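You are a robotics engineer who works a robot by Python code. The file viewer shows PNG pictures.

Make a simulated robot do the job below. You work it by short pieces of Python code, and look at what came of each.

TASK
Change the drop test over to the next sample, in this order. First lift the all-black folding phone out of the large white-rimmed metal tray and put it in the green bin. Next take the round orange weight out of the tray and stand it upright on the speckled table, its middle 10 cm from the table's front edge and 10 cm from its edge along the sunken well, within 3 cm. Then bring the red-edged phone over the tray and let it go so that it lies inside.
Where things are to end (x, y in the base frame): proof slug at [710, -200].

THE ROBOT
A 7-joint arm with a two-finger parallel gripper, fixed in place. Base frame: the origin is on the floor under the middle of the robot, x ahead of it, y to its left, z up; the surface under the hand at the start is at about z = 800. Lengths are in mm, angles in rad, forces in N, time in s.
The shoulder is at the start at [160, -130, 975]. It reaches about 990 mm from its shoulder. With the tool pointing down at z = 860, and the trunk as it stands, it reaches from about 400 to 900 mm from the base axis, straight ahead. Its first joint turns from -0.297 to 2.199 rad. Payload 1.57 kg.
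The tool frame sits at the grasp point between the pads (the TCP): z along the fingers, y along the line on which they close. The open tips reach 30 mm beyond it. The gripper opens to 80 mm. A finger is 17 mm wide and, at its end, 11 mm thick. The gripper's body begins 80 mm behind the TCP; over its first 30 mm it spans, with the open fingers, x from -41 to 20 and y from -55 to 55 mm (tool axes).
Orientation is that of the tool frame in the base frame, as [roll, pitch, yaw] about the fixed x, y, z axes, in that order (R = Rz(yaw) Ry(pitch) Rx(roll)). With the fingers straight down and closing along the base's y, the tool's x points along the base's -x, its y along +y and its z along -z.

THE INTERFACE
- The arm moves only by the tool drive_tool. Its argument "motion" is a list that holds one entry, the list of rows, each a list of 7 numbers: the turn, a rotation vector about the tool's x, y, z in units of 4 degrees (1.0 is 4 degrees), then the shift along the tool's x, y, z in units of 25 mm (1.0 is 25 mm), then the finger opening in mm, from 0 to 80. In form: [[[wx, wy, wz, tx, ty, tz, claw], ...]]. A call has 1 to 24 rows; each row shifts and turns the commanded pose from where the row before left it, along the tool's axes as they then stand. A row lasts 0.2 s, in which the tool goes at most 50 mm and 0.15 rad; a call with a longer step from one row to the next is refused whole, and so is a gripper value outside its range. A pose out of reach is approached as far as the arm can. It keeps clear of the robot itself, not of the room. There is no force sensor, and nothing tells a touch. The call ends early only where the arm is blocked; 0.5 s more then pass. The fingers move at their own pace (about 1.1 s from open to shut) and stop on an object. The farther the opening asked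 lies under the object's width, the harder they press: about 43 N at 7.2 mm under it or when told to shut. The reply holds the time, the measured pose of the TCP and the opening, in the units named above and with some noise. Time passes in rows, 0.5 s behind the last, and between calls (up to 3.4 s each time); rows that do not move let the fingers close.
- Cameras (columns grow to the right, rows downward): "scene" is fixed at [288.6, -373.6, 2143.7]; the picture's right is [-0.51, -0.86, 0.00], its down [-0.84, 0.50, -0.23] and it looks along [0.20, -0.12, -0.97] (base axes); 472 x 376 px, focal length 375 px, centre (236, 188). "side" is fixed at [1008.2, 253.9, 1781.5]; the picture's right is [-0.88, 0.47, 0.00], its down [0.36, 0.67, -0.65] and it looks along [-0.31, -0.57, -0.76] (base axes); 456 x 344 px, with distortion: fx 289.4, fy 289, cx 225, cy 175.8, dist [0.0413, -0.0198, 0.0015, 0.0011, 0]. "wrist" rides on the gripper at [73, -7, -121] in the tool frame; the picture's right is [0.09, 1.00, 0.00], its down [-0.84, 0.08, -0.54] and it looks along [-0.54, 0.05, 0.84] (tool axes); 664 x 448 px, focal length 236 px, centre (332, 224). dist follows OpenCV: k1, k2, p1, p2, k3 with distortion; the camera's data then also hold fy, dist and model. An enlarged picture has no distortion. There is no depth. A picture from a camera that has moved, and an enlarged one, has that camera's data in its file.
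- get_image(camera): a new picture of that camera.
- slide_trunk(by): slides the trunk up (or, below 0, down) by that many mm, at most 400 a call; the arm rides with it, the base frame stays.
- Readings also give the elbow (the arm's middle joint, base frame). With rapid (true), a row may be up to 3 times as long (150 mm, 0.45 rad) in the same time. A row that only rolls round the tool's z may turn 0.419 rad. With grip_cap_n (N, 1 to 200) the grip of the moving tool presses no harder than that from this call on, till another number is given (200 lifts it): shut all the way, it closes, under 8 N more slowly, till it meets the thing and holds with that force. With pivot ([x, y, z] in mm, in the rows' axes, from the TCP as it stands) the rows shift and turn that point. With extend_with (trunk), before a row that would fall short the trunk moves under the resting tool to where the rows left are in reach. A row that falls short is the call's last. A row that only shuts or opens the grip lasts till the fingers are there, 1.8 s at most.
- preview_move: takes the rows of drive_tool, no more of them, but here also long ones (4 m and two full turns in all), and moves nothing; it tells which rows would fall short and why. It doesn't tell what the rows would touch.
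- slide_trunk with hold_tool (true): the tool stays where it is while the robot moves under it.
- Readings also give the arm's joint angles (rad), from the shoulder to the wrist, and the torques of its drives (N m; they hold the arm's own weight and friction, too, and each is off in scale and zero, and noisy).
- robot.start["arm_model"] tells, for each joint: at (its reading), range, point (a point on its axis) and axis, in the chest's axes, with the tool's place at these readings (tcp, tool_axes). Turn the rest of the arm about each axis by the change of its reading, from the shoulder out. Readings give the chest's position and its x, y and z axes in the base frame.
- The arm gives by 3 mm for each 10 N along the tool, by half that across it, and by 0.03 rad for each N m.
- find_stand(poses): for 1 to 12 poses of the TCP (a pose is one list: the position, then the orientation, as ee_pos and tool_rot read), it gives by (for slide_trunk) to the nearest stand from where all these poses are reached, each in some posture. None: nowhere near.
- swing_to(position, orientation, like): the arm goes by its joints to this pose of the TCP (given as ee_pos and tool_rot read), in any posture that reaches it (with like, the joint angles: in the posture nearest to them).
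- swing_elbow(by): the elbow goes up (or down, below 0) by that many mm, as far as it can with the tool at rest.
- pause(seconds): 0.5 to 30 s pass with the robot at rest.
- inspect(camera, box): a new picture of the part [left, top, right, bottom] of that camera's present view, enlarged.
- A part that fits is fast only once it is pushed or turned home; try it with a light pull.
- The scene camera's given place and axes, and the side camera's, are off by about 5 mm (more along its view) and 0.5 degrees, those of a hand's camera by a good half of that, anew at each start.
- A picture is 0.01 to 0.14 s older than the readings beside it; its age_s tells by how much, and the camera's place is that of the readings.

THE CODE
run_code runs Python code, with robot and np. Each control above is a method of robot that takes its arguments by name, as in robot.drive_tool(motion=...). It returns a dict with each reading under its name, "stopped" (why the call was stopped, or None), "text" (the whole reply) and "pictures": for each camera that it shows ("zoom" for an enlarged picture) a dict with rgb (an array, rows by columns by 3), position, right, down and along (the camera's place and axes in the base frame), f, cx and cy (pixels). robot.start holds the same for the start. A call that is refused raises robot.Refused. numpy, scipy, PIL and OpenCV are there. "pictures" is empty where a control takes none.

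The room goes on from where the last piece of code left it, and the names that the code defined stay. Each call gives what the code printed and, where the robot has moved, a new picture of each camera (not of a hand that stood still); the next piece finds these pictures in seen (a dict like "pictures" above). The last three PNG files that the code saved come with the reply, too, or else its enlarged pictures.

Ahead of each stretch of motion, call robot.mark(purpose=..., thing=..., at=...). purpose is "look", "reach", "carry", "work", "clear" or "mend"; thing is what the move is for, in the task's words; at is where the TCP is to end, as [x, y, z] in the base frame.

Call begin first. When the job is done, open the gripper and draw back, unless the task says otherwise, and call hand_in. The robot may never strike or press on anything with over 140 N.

Request:
begin()

```text
The code runs in /workdir/runs/start0.
t: 0.0
ee_pos: [709.4, -35.4, 1159.5]
tool_rot: [3.141, 0.001, 3.14]
grip_width: 79.9
joint angles: [-0.138, 0.428, 0.054, 1.087, -0.023, 1.628, 0.185]
joint torques: [-0.9, -19.81, 1.2, -10.49, -0.11, -0.13, -0.17]
elbow: [360.3, -101.0, 1325.1]
trunk travel left (down, up): [-550.0, 240.0]
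chest position: [160.2, 0.2, 974.3]
chest axes: [[1.0, 0.0002, -0.0005], [-0.0002, 1.0, -0.0003], [0.0005, 0.0003, 1.0]]
at 0 s; pictures: scene, wrist, side
```

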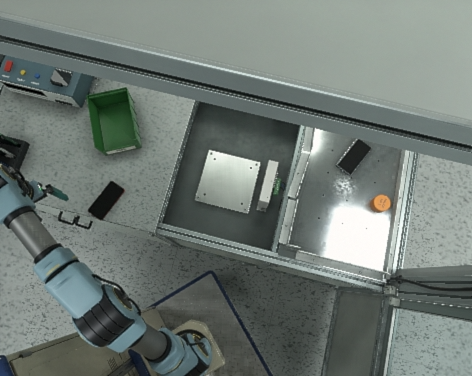

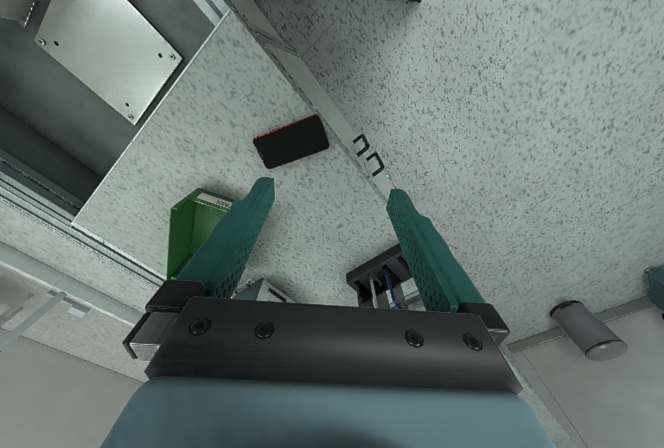

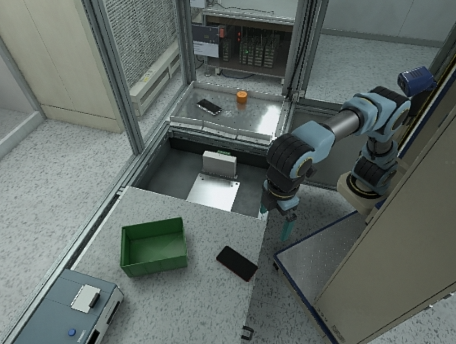

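```python
import numpy as np, json
from PIL import Image
print(robot.start.keys())
print(robot.start['text'])
print(robot.start['arm_model'])
for k,v in robot.start['pictures'].items():
    print(k,{a:b for a,b in v.items() if a!='rgb'})
r=robot.inspect(camera='scene',box=[270,110,430,290])
print({a:b for a,b in r['pictures']['zoom'].items() if a!='rgb'}, r['pictures']['zoom']['rgb'].shape)
r=robot.inspect(camera='side',box=[160,65,300,165])
r=robot.inspect(camera='scene',box=[40,70,220,250])
```

```text
dict_keys(['stopped', 'text', 't', 'ee_pos', 'tool_rot', 'grip_width', 'joint angles', 'joint torques', 'elbow', 'trunk travel left (down, up)', 'chest position', 'chest axes', 'pictures', 'arm_model'])
t: 0.0
ee_pos: [709.4, -35.4, 1159.5]
tool_rot: [3.141, 0.001, 3.14]
grip_width: 79.9
joint angles: [-0.138, 0.428, 0.054, 1.087, -0.023, 1.628, 0.185]
joint torques: [-0.9, -19.81, 1.2, -10.49, -0.11, -0.13, -0.17]
elbow: [360.3, -101.0, 1325.1]
trunk travel left (down, up): [-550.0, 240.0]
chest position: [160.2, 0.2, 974.3]
chest axes: [[1.0, 0.0002, -0.0005], [-0.0002, 1.0, -0.0003], [0.0005, 0.0003, 1.0]]
{'at': [-0.13823, 0.42726, 0.05376, 1.08699, -0.02251, 1.62769, 0.18588], 'range': [[-0.2618, 2.16421], [-0.31416, 2.70526], [-2.56563, 2.56563], [0.03491, 2.56563], [-2.86234, 2.86234], [-2.00713, 2.00713], [-3.00197, 3.00197]], 'point': [[-0.5, -130.2, -99.6], [-0.5, -130.3, 0.4], [49.0, -123.4, 110.5], [199.4, -100.4, 351.0], [309.5, -80.6, 396.6], [547.9, -35.8, 410.6], [547.9, -35.8, 340.6]], 'axis': [[0.0005, 0.0003, -1.0], [-0.1377, 0.9905, 0.0002], [0.4099, 0.0568, 0.9103], [-0.186, 0.9823, 0.0224], [0.9812, 0.1844, 0.0576], [-0.1847, 0.9828, -0.0001], [0.0007, 0.0, -1.0]], 'slides': [False, False, False, False, False, False, False], 'tcp': [548.0, -35.8, 185.6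], 'tool_axes': [[-1.0, 0.0, -0.0007], [0.0, 1.0, 0.0], [0.0007, 0.0, -1.0]]}
scene {'position': array([ 288.6, -373.6, 2143.7]), 'right': array([-0.5098, -0.8603,  0.    ]), 'down': array([-0.837,  0.496, -0.231]), 'along': array([ 0.1987, -0.1178, -0.973 ]), 'f': 375.3, 'cx': 236.0, 'cy': 188.0, 'age_s': 0.038}
wrist {'position': array([ 635.4,  -41.8, 1280.6]), 'right': array([-0.0915,  0.9958, -0.0011]), 'down': array([0.8372, 0.0775, 0.5413]), 'along': array([ 0.5391,  0.0486, -0.8408]), 'f': 236.5, 'cx': 332.0, 'cy': 224.0, 'age_s': 0.035}
side {'position': array([1008.2,  253.9, 1781.5]), 'right': array([-0.8819,  0.4714,  0.    ]), 'down': array([ 0.3584,  0.6706, -0.6495]), 'along': array([-0.3062, -0.5728, -0.7603]), 'f': 289.4, 'cx': 225.0, 'cy': 175.8, 'fy': 289.0, 'dist': array([ 0.0413, -0.0198,  0.0015,  0.0011,  0.    ]), 'model': 'radial', 'age_s': 0.025}
{'position': array([ 288.6, -373.6, 2143.7]), 'right': array([-0.5098, -0.8603,  0.    ]), 'down': array([-0.837,  0.496, -0.231]), 'along': array([ 0.1987, -0.1178, -0.973 ]), 'f': 784.0, 'cx': -2.1, 'cy': 162.9, 'age_s': 0.038} (376, 472, 3)
at 0 s; pictures: 002_zoom.png, 003_zoom.png, 004_zoom.png
```

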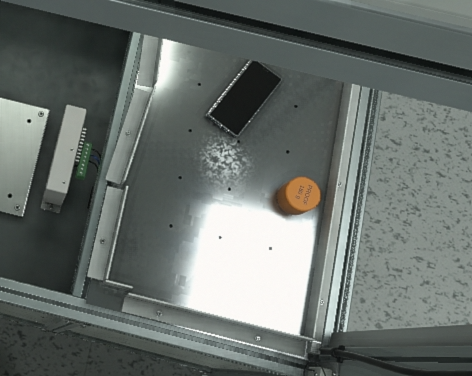

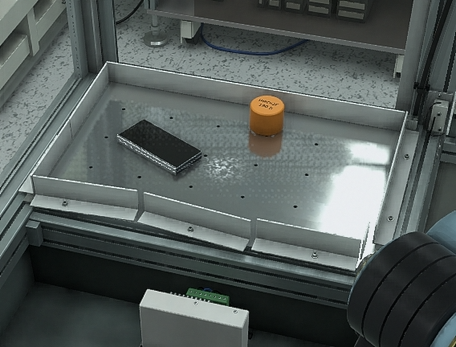

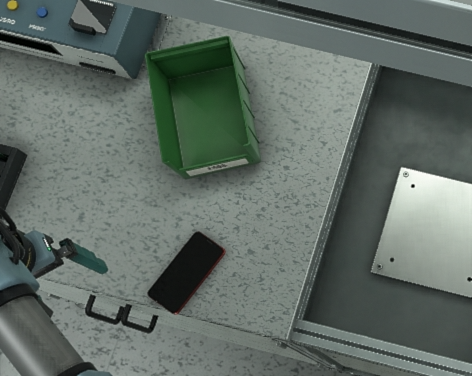

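```python
import cv2
from scipy.spatial.transform import Rotation as Rot
np.set_printoptions(precision=1,suppress=True)
def ray(c,u,v):
    if 'dist' in c and c.get('dist') is not None:
        K=np.array([[c['f'],0,c['cx']],[0,c.get('fy',c['f']),c['cy']],[0,0,1]])
        x,y=cv2.undistortPoints(np.array([[[u,v]]],float),K,np.array(c['dist']))[0,0]
    else:
        x=(u-c['cx'])/c['f']; y=(v-c['cy'])/c.get('fy',c['f'])
    d=x*np.array(c['right'])+y*np.array(c['down'])+np.array(c['along'])
    return np.array(c['position'],float),d/np.linalg.norm(d)
def onz(c,u,v,z):
    p,d=ray(c,u,v); return p+d*(z-p[2])/d[2]
def tri(*obs):
    A=np.zeros((3,3));b=np.zeros(3);rs=[]
    for c,u,v in obs:
        p,d=ray(c,u,v);M=np.eye(3)-np.outer(d,d);A+=M;b+=M@p;rs.append((M,p))
    X=np.linalg.solve(A,b)
    return X,[round(float(np.linalg.norm(M@(X-p))),1) for M,p in rs]
def proj(c,X):
    q=np.array(X,float)-c['position']
    x,y,z=q@c['right'],q@c['down'],q@c['along']
    if 'dist' in c and c.get('dist') is not None:
        K=np.array([[c['f'],0,c['cx']],[0,c.get('fy',c['f']),c['cy']],[0,0,1]])
        return cv2.projectPoints(np.array([[x,y,z]]),np.zeros(3),np.zeros(3),K,np.array(c['dist']))[0][0,0]
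    return np.array([c['cx']+c['f']*x/z,c['cy']+c['f']*y/z])
def zoom(cam,box,name=None,s=2):
    c=robot.inspect(camera=cam,box=box)['pictures']['zoom']
    if name:
        im=Image.fromarray(c['rgb']); im=im.resize((im.width*s,im.height*s),Image.BICUBIC); im.save(name+'.png')
        c=dict(c); c['f']*=s; c['cx']=(c['cx']+.5)*s-.5; c['cy']=(c['cy']+.5)*s-.5; c['rgb']=np.array(im)
    return c
A1=zoom('scene',[325,130,404,220],'a1')
B1=zoom('side',[186,76,262,130],'b1')
```

```text
at 0 s; pictures: a1.png, b1.png
```

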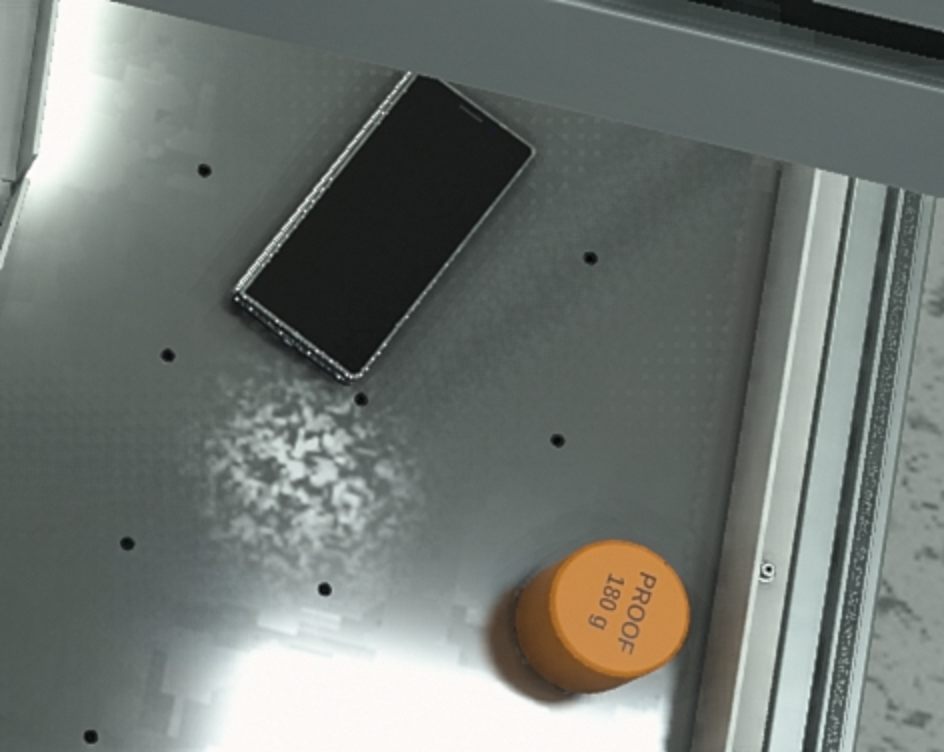

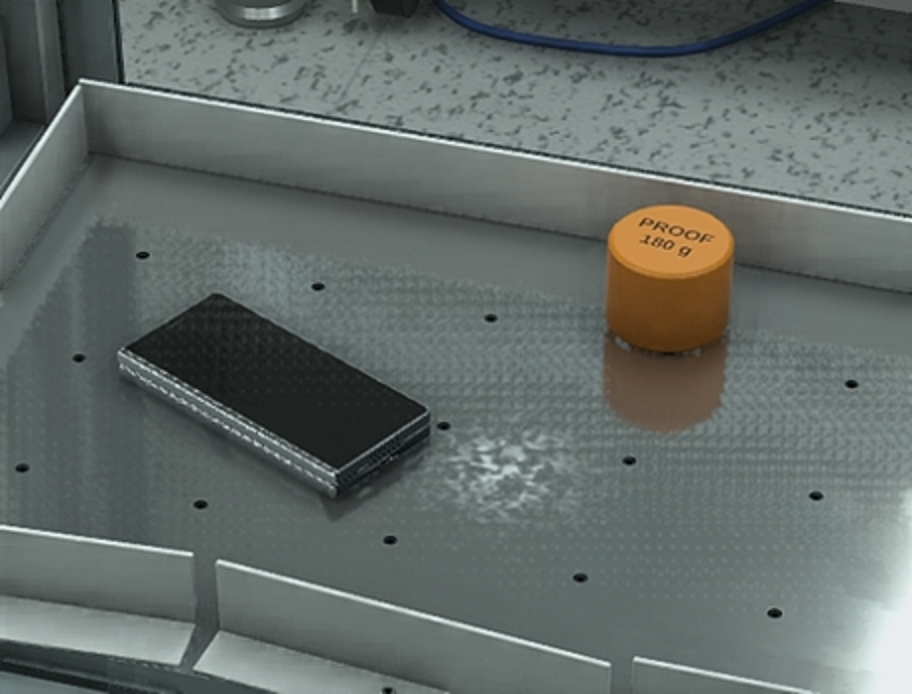

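```python
for a,b in [((204,170),(200,504)),((168,355),(390,540)),((127,544),(580,577)),((91,737),(775,613)),((361,399),(443,426)),((325,589),(629,461)),((590,258),(318,287)),((558,440),(490,318))]:
    print('hole',*tri((A1,*a),(B1,*b)))
for a,b in [((536,151),(217,292)),((356,379),(431,410)),((238,294),(336,474)),((417,64),(118,352))]:
    print('phone',*tri((A1,*a),(B1,*b)))
print('weight',*tri((A1,620,609),(B1,671,241)))
A2=zoom('scene',[70,80,170,230],'a2')
B2=zoom('side',[110,205,275,295],'b2')
W2=zoom('wrist',[220,80,380,200],'w2')
```

```text
hole [ 509.1 -932.9  783.5] [3.9, 3.9]
hole [ 444.3 -869.6  783.1] [3.5, 3.5]
hole [ 381.3 -805.3  783.8] [3.8, 3.8]
hole [ 317.1 -743.6  783.4] [3.5, 3.5]
hole [ 383.3 -933.1  782.7] [3.8, 3.8]
hole [ 319.4 -869.6  782.5] [3.5, 3.5]
hole [  385.  -1060.8   782.2] [3.9, 3.9]
hole [ 322.8 -998.5  782.2] [3.9, 3.9]
phone [  438.  -1062.8   795.2] [3.9, 3.9]
phone [ 390.9 -930.8  796.1] [3.6, 3.6]
phone [ 451.  -908.4  795.8] [4.2, 4.2]
phone [  500.2 -1040.5   795.5] [4.2, 4.2]
weight [ 247.2 -957.9  825.8] [3.8, 3.8]
at 0 s; pictures: a2.png, b2.png, w2.png
```

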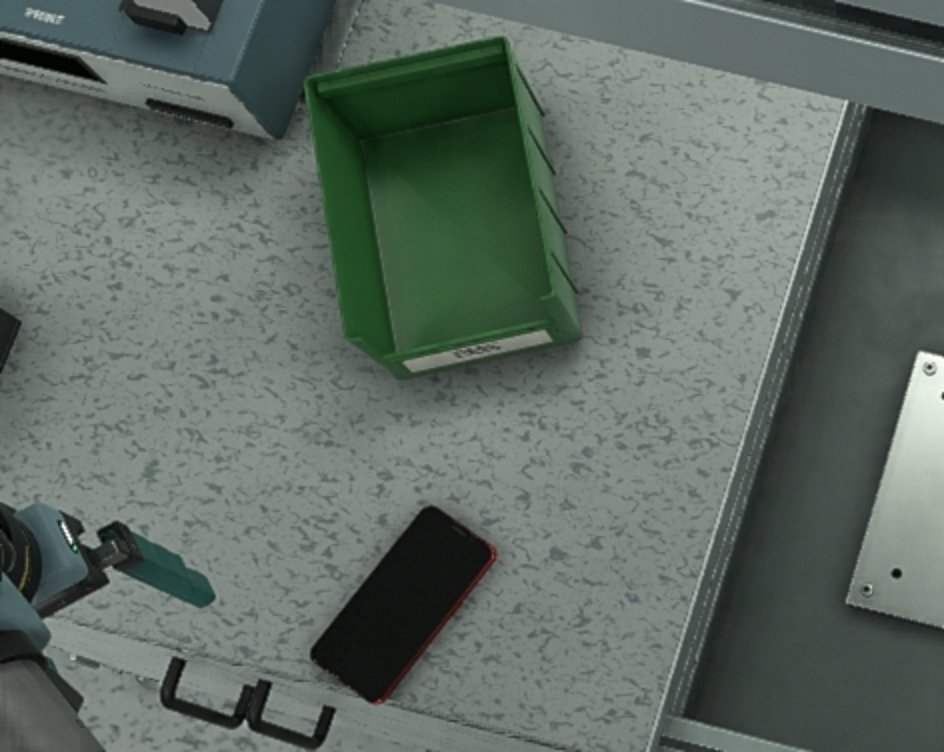

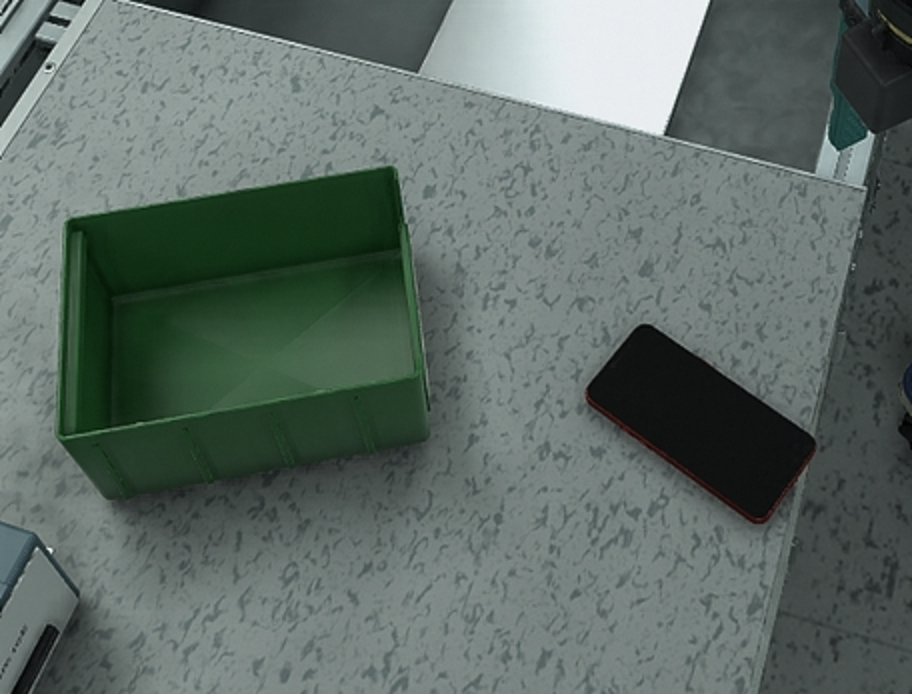

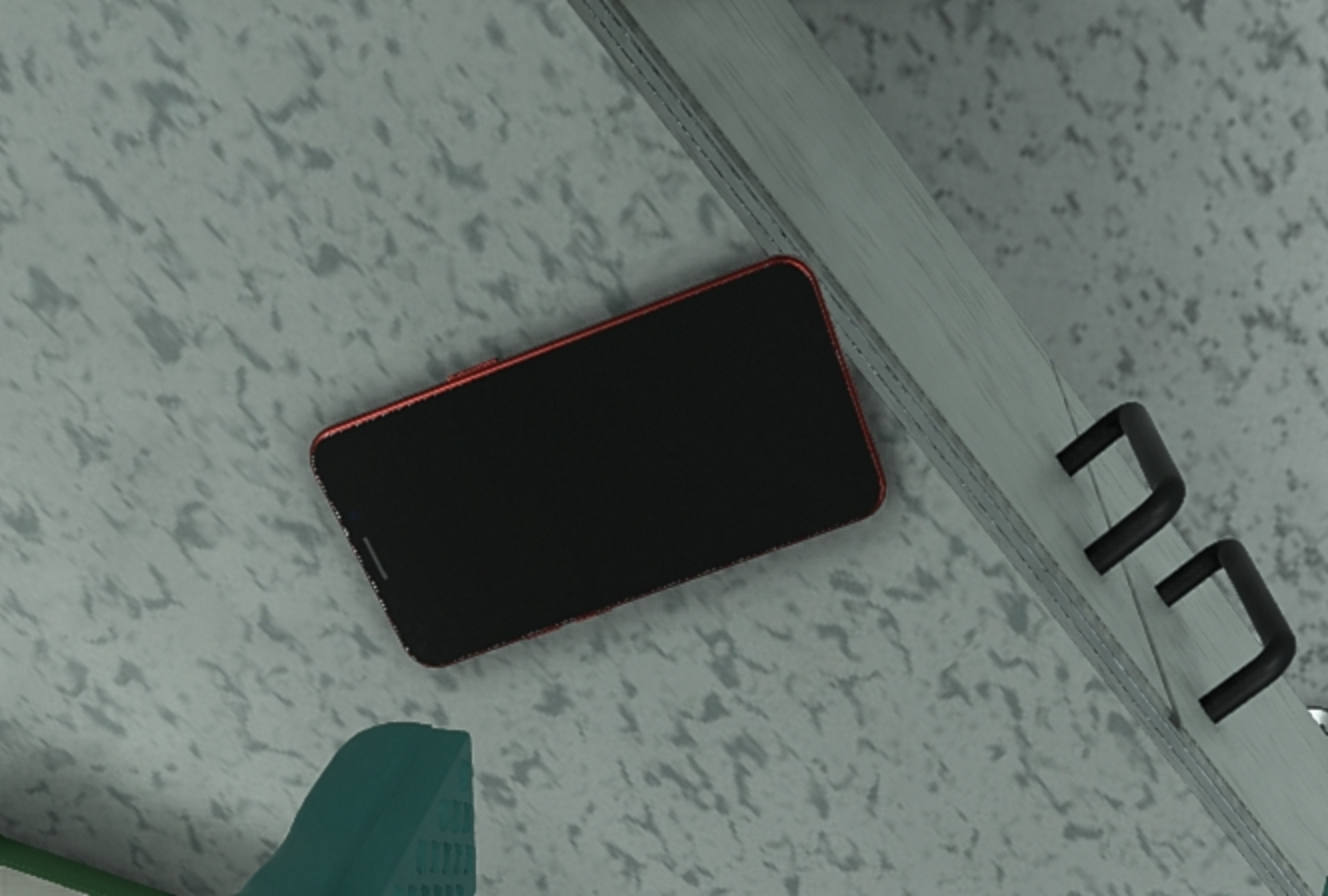

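```python
for a,b,w in [((428,500),(582,394),(422,676)),((500,550),(644,318),(305,440)),((378,706),(821,443),(803,247)),((306,657),(762,521),(893,503))]:
    print('red',*tri((A2,*a),(B2,*b),(W2,*w)),'| AB',*tri((A2,*a),(B2,*b)),'| AW',*tri((A2,*a),(W2,*w)),'| BW',*tri((B2,*b),(W2,*w)))
for a,b in [((306,78),(58,437)),((508,38),(66,219)),((553,295),(396,167)),((346,338),(419,378))]:
    print('bin rim',*tri((A2,*a),(B2,*b)))
print('bin floor',*tri((A2,516,110),(B2,113,299)))
print('table corner',*tri((A2,644,752),(B2,864,188)))
A3=zoom('scene',[130,150,330,290],'a3')
B3=zoom('side',[90,0,330,190],'b3')
A4=zoom('scene',[270,180,472,376],'a4')
```

```text
red [ 824.3 -158.6  802.4] [3.2, 2.4, 3.8] | AB [ 825.7 -156.9  803.8] [1.8, 1.8] | AW [ 817.5 -157.8  816.7] [1.6, 1.6] | BW [ 825.  -163.3  792.9] [0.3, 0.3]
red [ 763.1 -186.6  802.1] [2.8, 2.8, 3.9] | AB [ 765.  -185.4  803.4] [1.8, 1.8] | AW [ 758.4 -185.3  813.3] [1.7, 1.7] | BW [ 762.8 -192.3  790.2] [0.4, 0.4]
red [705.2 -59.1 800. ] [3.0, 2.3, 4.0] | AB [707.1 -57.6 801.5] [1.5, 1.5] | AW [699.5 -60.8 820.7] [0.6, 0.6] | BW [703.8 -62.3 788.6] [0.6, 0.6]
red [764.1 -31.7 803. ] [3.7, 3.3, 3.2] | AB [765.5 -30.5 805.2] [2.9, 2.9] | AW [755.2 -34.1 827.6] [0.3, 0.3] | BW [764.2 -34.6 795. ] [1.4, 1.4]
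bin rim [1118.8 -235.9  895.8] [2.3, 2.3]
bin rim [1075.9 -376.7  892.3] [3.4, 3.4]
bin rim [ 878.5 -313.5  895.4] [1.8, 1.8]
bin rim [ 923.3 -173.5  894.6] [0.7, 0.7]
bin floor [1069.3 -355.9  814.2] [5.5, 5.5]
table corner [ 579.6 -204.7  798.5] [0.6, 0.6]
at 0 s; pictures: a3.png, b3.png, a4.png
```

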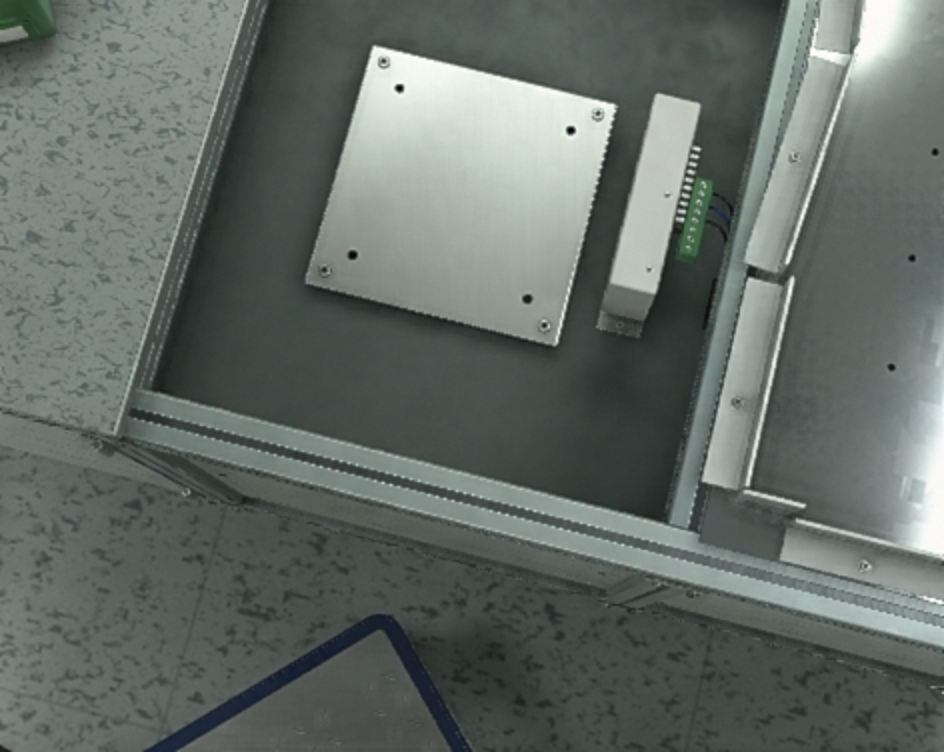

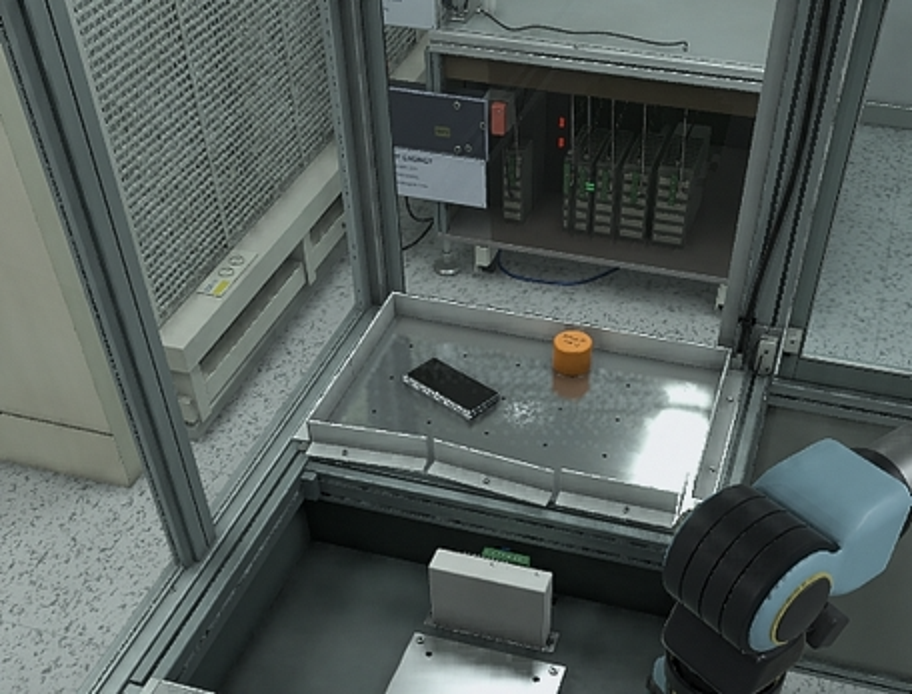

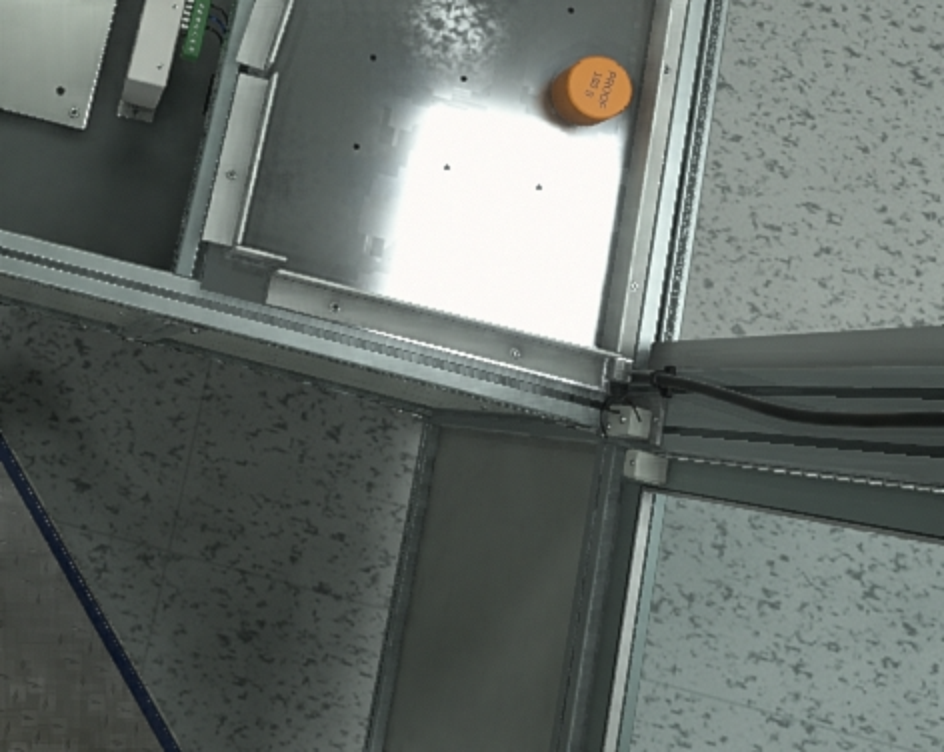

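```python
U=np.array([1,-1,0])/2**.5; V=np.array([1,1,0])/2**.5
def cell(p): return np.array([p@U,p@V,p[2]])
def uncell(u,v,z): return u*U+v*V+np.array([0,0,z])
for n,o in [('tray FR top',((A4,624,357),(B3,730,349))),('table corner',((A3,115,436),(B2,864,188))),
            ('rim seg',((A3,795,278),(B3,556,483))),('rim seg2',((A3,853,55),(B3,432,440))),('ctrl top',((A3,657,94),(B3,430,569))),('ctrl top',((A3,701,102),(B3,438,549))),
            ('plate',((A3,616,105),(B3,420,633)))]:
    X,e=tri(*o); print(n,X,cell(X),e)
for n,(u,v) in [('BR',(395,293)),('FR',(730,349)),('BL',(307,421)),('FL',(680,512))]:
    for z in (823,833):
        X=onz(B3,u,v,z);print(n,z,X,cell(X))
print('weight',cell(np.array([247.2,-957.9,825.8])))
print('phone',cell(np.array([445,-985.5,795])))
for p in [(81,80),(500,146),(912,217)]:
    print('rim top',cell(onz(B1,*p,825)))
for p in [(92,154),(500,228),(912,292)]:
    print('rim foot',cell(onz(B1,*p,783)))
for p in [(785,165),(694,750)]: print('rim foot A',cell(onz(A1,*p,783)))
for p in [(818,170),(733,750)]: print('rim top A',cell(onz(A1,*p,825)))
B4=zoom('side',[60,0,260,150],'b4')
B5=zoom('side',[250,0,456,240],'b5')
A5=zoom('scene',[0,0,472,376],'a5')
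```

```text
tray FR top [  35.6 -835.6  818.1] [ 616.  -565.7  818.1] [4.1, 4.1]
table corner [ 574.9 -203.1  794.6] [550.2 262.9 794.6] [4.0, 4.0]
rim seg [ 414.6 -715.6  792.3] [ 799.2 -212.9  792.3] [3.9, 3.9]
rim seg2 [ 540.6 -845.7  822.4] [ 980.3 -215.7  822.4] [6.1, 6.1]
ctrl top [ 613.7 -720.2  713.1] [943.2 -75.3 713.1] [2.5, 2.5]
ctrl top [ 588.  -747.5  716.6] [ 944.4 -112.8  716.6] [2.5, 2.5]
plate [ 645.4 -706.2  609.1] [955.8 -43.  609.1] [0.2, 0.2]
BR 823 [  435.3 -1222.7   823. ] [1172.4 -556.8  823. ]
BR 833 [  441.3 -1207.3   833. ] [1165.7 -541.7  833. ]
FR 823 [  42.9 -833.5  823. ] [ 619.7 -559.1  823. ]
FR 833 [  52.9 -822.2  833. ] [ 618.8 -544.   833. ]
BL 823 [ 684.5 -974.6  823. ] [1173.2 -205.2  823. ]
BL 833 [ 687.8 -961.8  833. ] [1166.5 -193.7  833. ]
FL 823 [ 319.2 -561.5  823. ] [ 622.8 -171.3  823. ]
FL 833 [ 326.4 -553.   833. ] [ 621.8 -160.2  833. ]
weight [ 852.1 -502.5  825.8]
phone [1011.5 -382.2  795. ]
rim top [1175.9 -554.6  825. ]
rim top [ 957.4 -558.9  825. ]
rim top [ 750.7 -557.9  825. ]
rim foot [1173.8 -555.   783. ]
rim foot [ 955.2 -552.5  783. ]
rim foot [ 746.7 -558.8  783. ]
rim foot A [1083.9 -556.6  783. ]
rim foot A [ 806.2 -558.2  783. ]
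rim top A [1066.2 -555.8  825. ]
rim top A [ 799.9 -558.8  825. ]
at 0 s; pictures: b4.png, b5.png, a5.png
```

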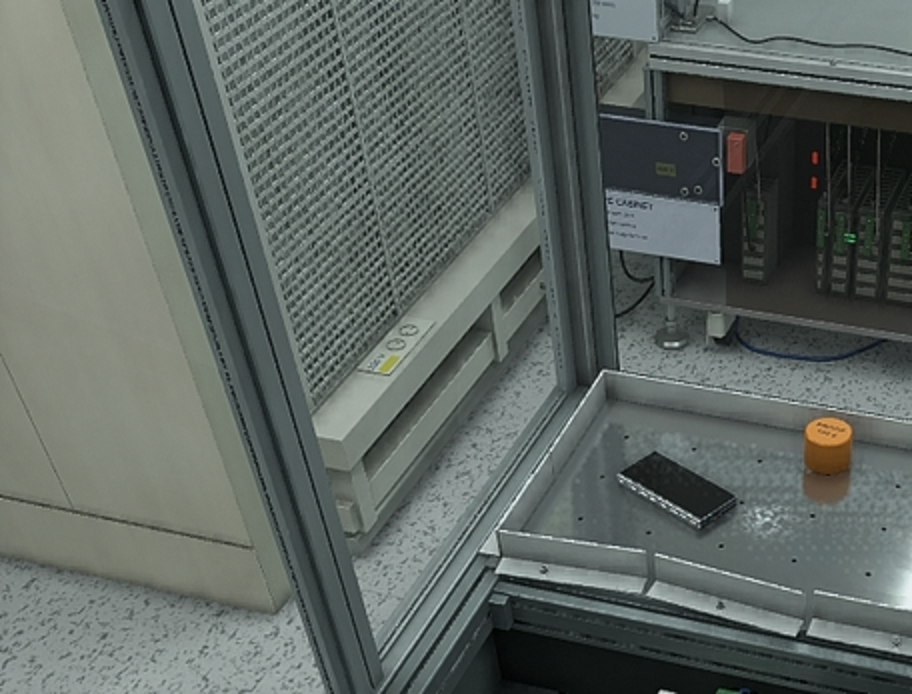

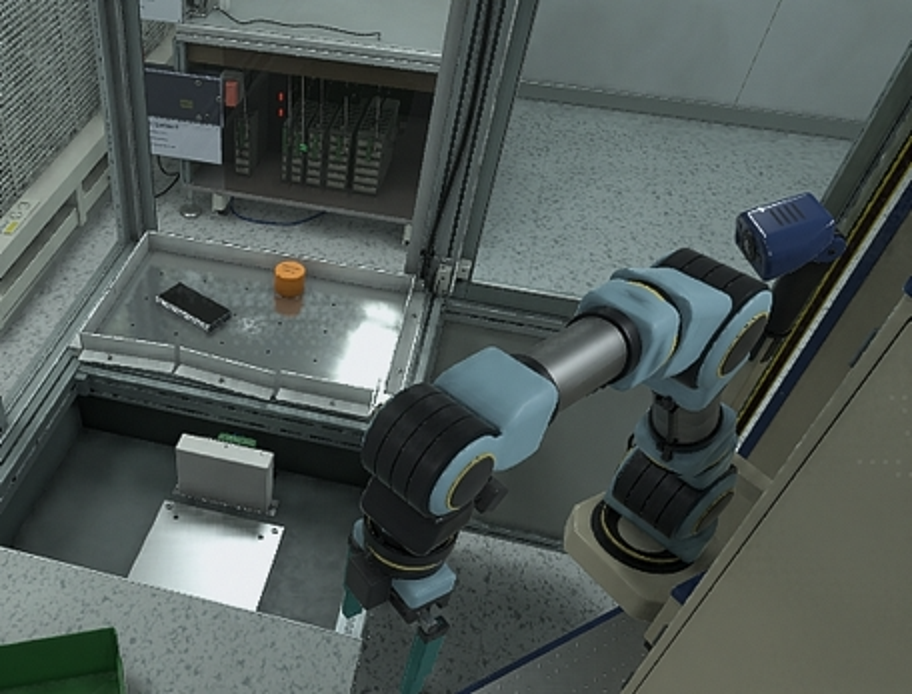

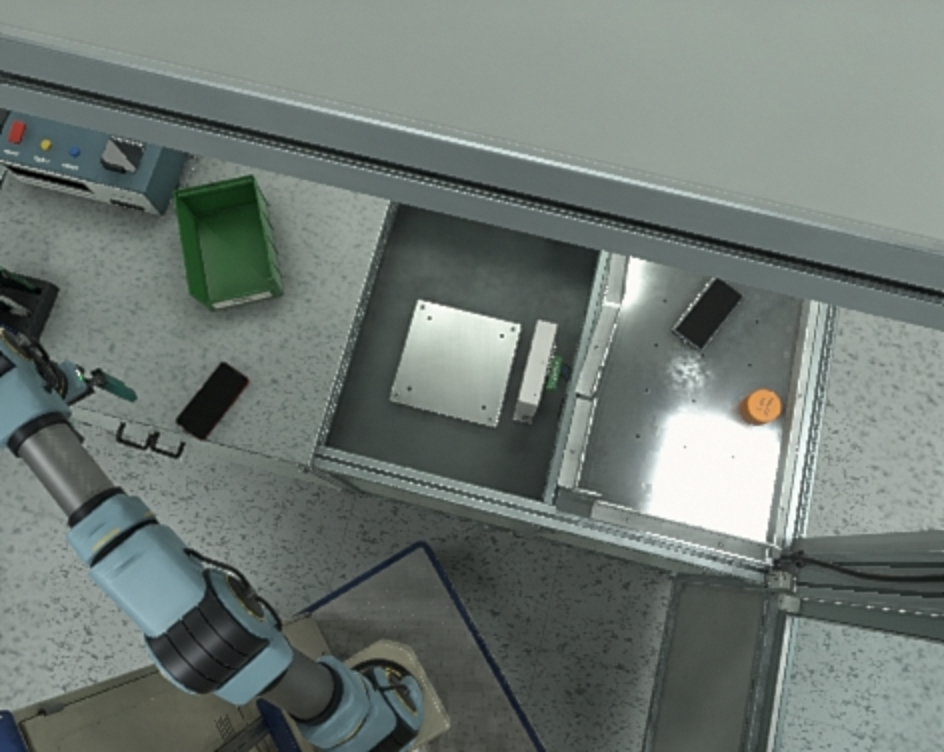

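```python
B6=zoom('side',[250,165,326,250],'b6')
A6=zoom('scene',[85,85,160,160],'a6')
W6=zoom('wrist',[150,170,290,300],'w6')
for c in (B6,):
    for n,p in [('cam',[635.4,-41.8,1280.6]),('tcp',[709.4,-35.4,1159.5]),('tipL',[709.4,4.6,1129.5]),('tipR',[709.4,-75.4,1129.5]),('wrist',[709.4,-35.4,1384.5])]:
        print(n,proj(c,p))
```

```text
cam [618.8  65.3]
tcp [356.1 422.5]
tipL [417.3 572.7]
tipR [274.2 380.4]
wrist [482.3 -94.5]
at 0 s; pictures: b6.png, a6.png, w6.png
```

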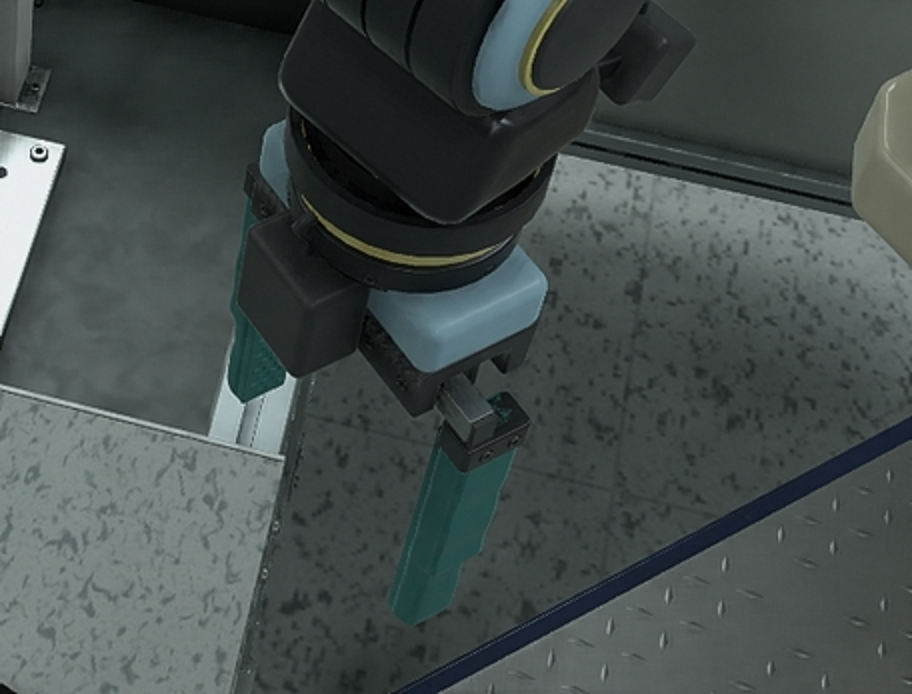

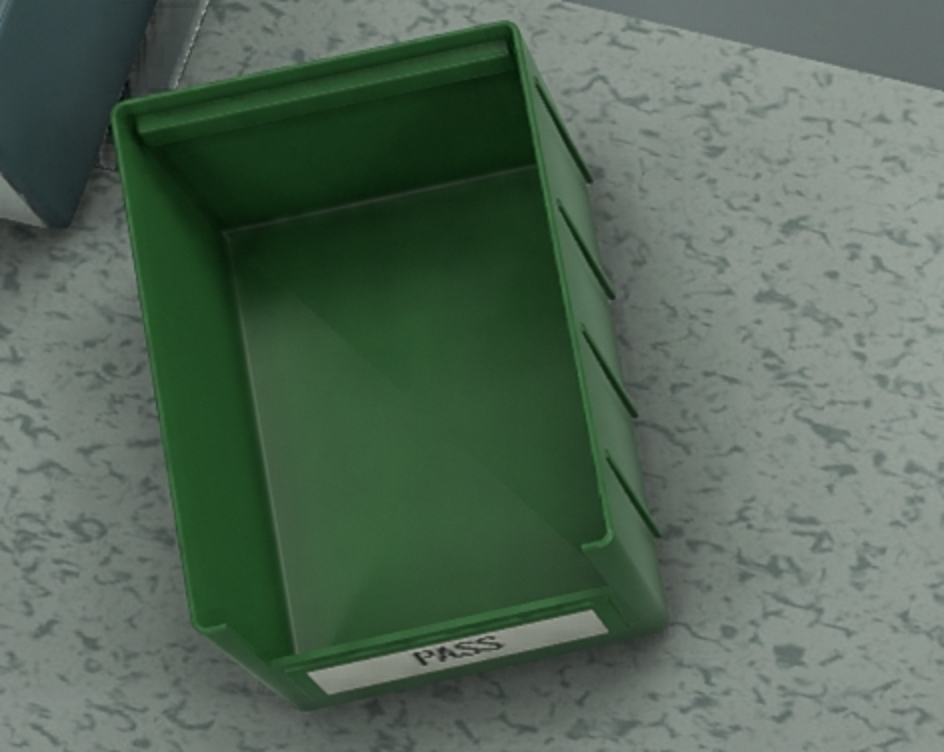

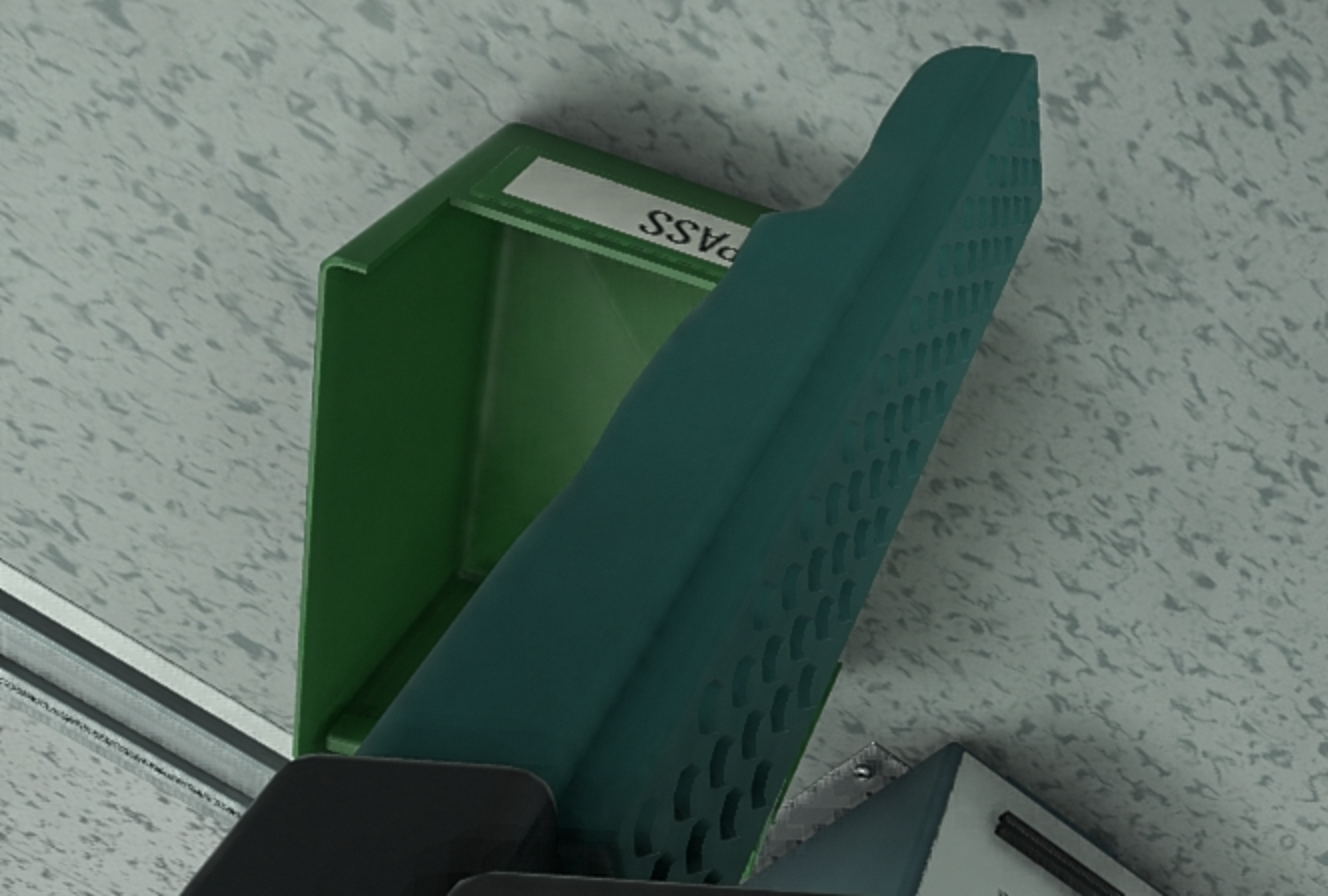

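```python
for a,w in [((583,547),(367,270)),((604,590),(452,200)),((664,628),(515,122)),((609,543),(322,263))]:
    print('binfront',*tri((A6,*a),(W6,*w)))
def Rtool(head,tilt):
    # head: heading (deg) toward which the fingers lean; tilt: lean from vertical (deg); camera on the robot's side
    h=np.radians(head);t=np.radians(tilt)
    f=np.array([np.cos(h),np.sin(h),0]);y=np.array([-np.sin(h),np.cos(h),0])
    z=f*np.sin(t)+np.array([0,0,-np.cos(t)])
    return np.column_stack([np.cross(y,z),y,z])
def rpy(R): return Rot.from_matrix(R).as_euler('xyz')
def Rof(r): return Rot.from_euler('xyz',r).as_matrix()
def rows_of(p,R,poses):
    rows=[]
    for q,S,g in poses:
        w=Rot.from_matrix(R.T@S).as_rotvec(); t=R.T@(np.array(q,float)-p)
        rows.append([*(np.degrees(w)/4).tolist(),*(t/25).tolist(),float(g)])
        p=np.array(q,float);R=S
    return rows
cmdp=np.array(robot.start['ee_pos'],float); cmdR=Rof(robot.start['tool_rot'])
phC=np.array([445,-985.5,783.]); phH=-70.
fdir=lambda h:np.array([np.cos(np.radians(h)),np.sin(np.radians(h)),0])
def grasp_tcp(C,head,tilt,back,clear):
    t=np.radians(tilt)
    return C-fdir(head)*(back+24*np.sin(t))+np.array([0,0,30*np.cos(t)+8.5*np.sin(t)+clear])
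for tilt,back in [(30,20),(33,20),(35,15),(36,10),(38,5),(40,0)]:
    g=grasp_tcp(phC,phH,tilt,back,2);S=Rtool(phH,tilt)
    poses=[(np.array([620,-450,1080.]),Rtool(-35,tilt/2),80),(g-S[:,2]*120,S,80),(g,S,80)]
    r=robot.preview_move(motion=[rows_of(cmdp,cmdR,poses)])
    print(tilt,back,g,'wrist d',np.linalg.norm(g-S[:,2]*225-[160,-130,975]).round(0),r['text'])
print(r.keys())
```

```text
binfront [ 872.7 -304.3  904.5] [1.9, 1.9]
binfront [ 871.7 -301.2  866.1] [2.5, 2.5]
binfront [ 873.1 -310.3  810. ] [2.0, 2.0]
binfront [ 868.4 -312.8  908.2] [1.1, 1.1]
30 20 [ 434.1 -955.4  815.2] wrist d 758.0 every row is in reach
33 20 [ 433.7 -954.4  814.8] wrist d 747.0 every row is in reach
35 15 [ 435.2 -958.5  814.4] wrist d 744.0 every row is in reach
36 10 [ 436.8 -962.8  814.3] wrist d 746.0 every row is in reach
38 5 [ 438.2 -966.9  813.9] wrist d 744.0 every row is in reach
40 0 [ 439.7 -971.   813.4] wrist d 742.0 every row is in reach
dict_keys(['stopped', 'text', 'every row is in reach', 'pictures'])
at 0 s; pictures: scene, wrist, side
```

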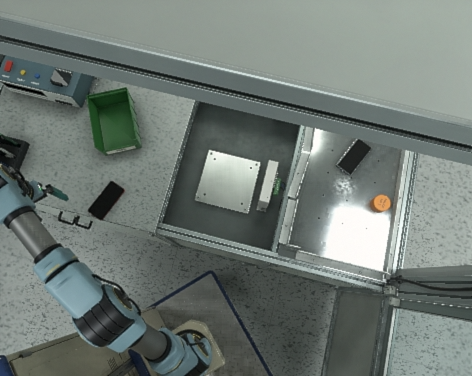

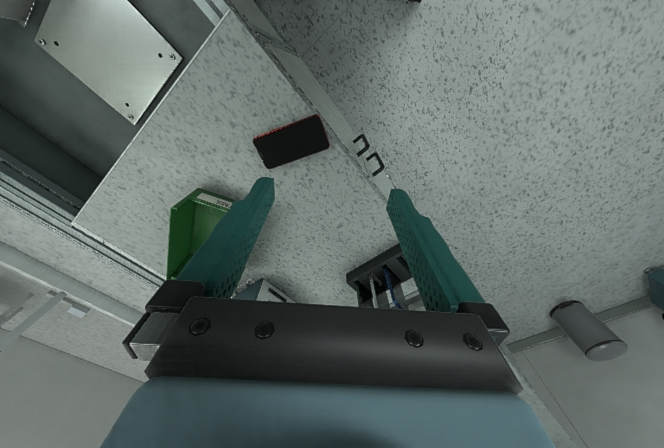

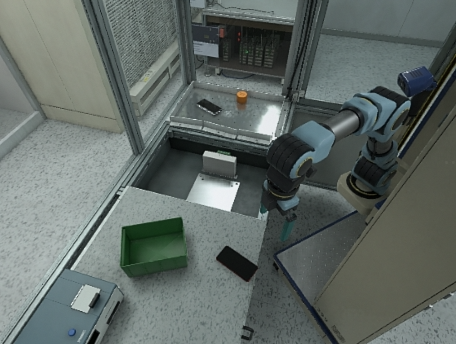

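```python
from scipy.interpolate import CubicSpline, PchipInterpolator
from scipy.spatial.transform import Slerp
def bez(P,n=400):
    P=np.array(P,float);s=np.linspace(0,1,n)[:,None,None];Q=np.repeat(P[None],n,0)
    while Q.shape[1]>1: Q=Q[:,:-1]*(1-s)+Q[:,1:]*s
    return Q[:,0]
def timed(D,vmax=46,acc=16,v_end=None):
    # D: dense samples [x,y,z,head,tilt,grip]; returns samples, one per row, with smooth speed
    dl=np.maximum(np.linalg.norm(np.diff(D[:,:3],axis=0),axis=1),np.linalg.norm(np.radians(np.diff(D[:,3:5],axis=0)),axis=1)*350)+1e-9
    s=np.r_[0,np.cumsum(dl)];L=s[-1]
    a2=v_end or acc
    ss=np.linspace(0,L,4001);m=(ss[1:]+ss[:-1])/2
    v=np.minimum(vmax,np.minimum(np.sqrt(2*acc*m),np.sqrt(2*a2*(L-m))))
    t=np.r_[0,np.cumsum(np.diff(ss)/v)];n=int(np.ceil(t[-1]))
    sk=np.interp(np.arange(1,n+1)*t[-1]/n,t,ss)
    return np.column_stack([np.interp(sk,s,D[:,i]) for i in range(D.shape[1])])
def poses_of(T): return [(x[:3],Rtool(x[3],x[4]),x[5]) for x in T]
last=None
def go(T,preview=True,**kw):
    global cmdp,cmdR,last,state
    P=poses_of(T);rows=rows_of(cmdp,cmdR,P)
    assert len(rows)<=24,len(rows)
    if preview:
        pv=robot.preview_move(motion=[rows])
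        if 'every row is in reach' not in pv['text']:
            print(pv['text']);raise RuntimeError('not in reach')
    last=robot.drive_tool(motion=[rows],**kw)
    cmdp,cmdR=np.array(P[-1][0]),P[-1][1];state=np.array(T[-1])
    Rm=Rof(last['tool_rot'])
    print(last['text']);print('stopped',last['stopped'],'pos err',np.array(last['ee_pos'])-cmdp,'rot err deg',np.degrees(Rot.from_matrix(cmdR.T@Rm).as_rotvec()))
    return last
W0=robot.start['pictures']['wrist']; pose0=(np.array(robot.start['ee_pos']),Rof(robot.start['tool_rot']))
TILT=35
g1=grasp_tcp(phC,phH,TILT,15,2);S=Rtool(phH,TILT)
pre=g1-S[:,2]*110+np.array([0,0,30])
D=bez([[*cmdp,0,0,80],[690,-330,1140,-20,10,80],[470,-660,1060,-62,30,80],[*pre,phH,TILT,80]])
T=timed(D,vmax=48,acc=16);print(len(T),pre)
robot.mark(purpose='reach',thing='all-black folding phone',at=g1.tolist())
go(T)
```

```text
23 [ 413.6 -899.2  934.6]
t: 5.8
ee_pos: [413.0, -898.4, 934.8]
tool_rot: [-3.137, 0.606, 1.926]
grip_width: 79.9
joint angles: [1.124, 0.878, -0.279, 1.056, 0.377, 0.641, -0.255]
joint torques: [-0.62, -28.18, -0.65, -10.77, -0.05, -0.94, -0.03]
elbow: [296.0, -436.1, 1203.3]
joints allow a turn about the tool's z of: [3.665, -3.316]
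trunk travel left (down, up): [-550.0, 240.0]
chest position: [161.1, -1.1, 974.4]
chest axes: [[1.0, 0.0, -0.0004], [0.0, 1.0, 0.0006], [0.0004, -0.0006, 1.0]]
stopped None pos err [-0.6  0.8  0.2] rot err deg [ 0.1  0.3 -0.3]
at 6 s; pictures: scene, wrist, side
```

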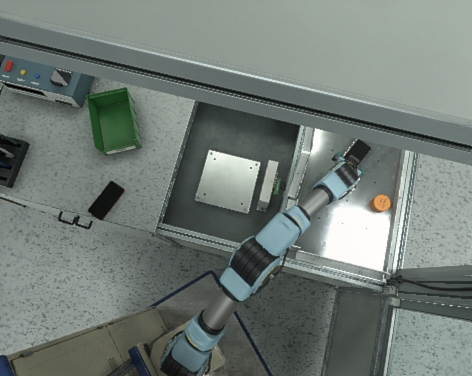

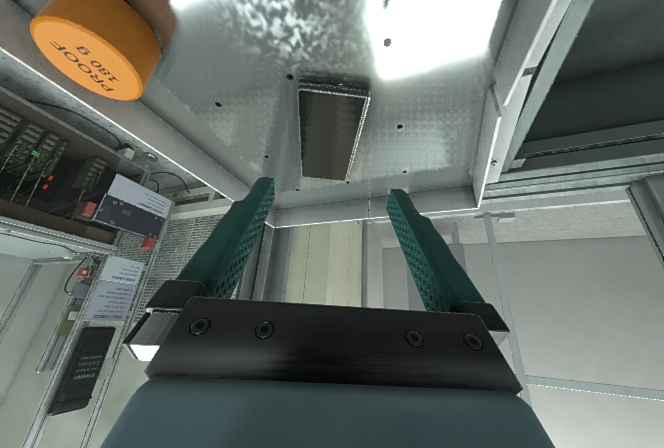

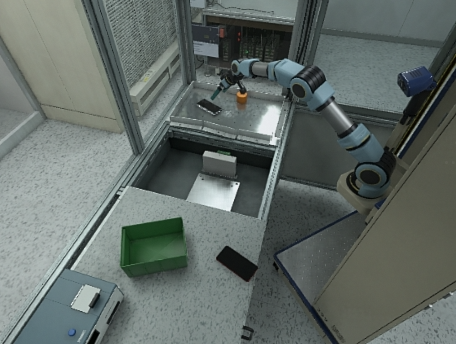

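```python
W1=seen['wrist'];pose1=(np.array(last['ee_pos']),Rof(last['tool_rot']))
W7=zoom('wrist',[200,20,460,200],'w7')
B7=zoom('side',[180,58,256,120],'b7')
A7=zoom('scene',[310,130,389,193],'a7')
holes=np.array([[509.1,-932.9,783.5],[444.3,-869.6,783.1],[381.3,-805.3,783.8],[317.1,-743.6,783.4],[383.3,-933.1,782.7],[319.4,-869.6,782.5],[385,-1060.8,782.2],[322.8,-998.5,782.2]])
for h in holes: print(h,proj(W7,h))
print({k:v for k,v in W1.items() if k!='rgb'})
```

```text
[ 509.1 -932.9  783.5] [1043.   508.4]
[ 444.3 -869.6  783.1] [989.   78.6]
[ 381.3 -805.3  783.8] [ 880.9 -962.4]
[ 317.1 -743.6  783.4] [  168.3 -6833. ]
[ 383.3 -933.1  782.7] [500.8 258.7]
[ 319.4 -869.6  782.5] [ 139.2 -443.2]
[  385.  -1060.8   782.2] [374.2 662.2]
[ 322.8 -998.5  782.2] [140.  400.2]
{'position': array([ 362.4, -780.9,  993.2]), 'right': array([ 0.9,  0.4, -0.1]), 'down': array([ 0.2, -0.3,  0.9]), 'along': array([ 0.4, -0.8, -0.4]), 'f': 236.5, 'cx': 332.0, 'cy': 224.0, 'age_s': 0.035}
at 6 s; pictures: w7.png, b7.png, a7.png
```

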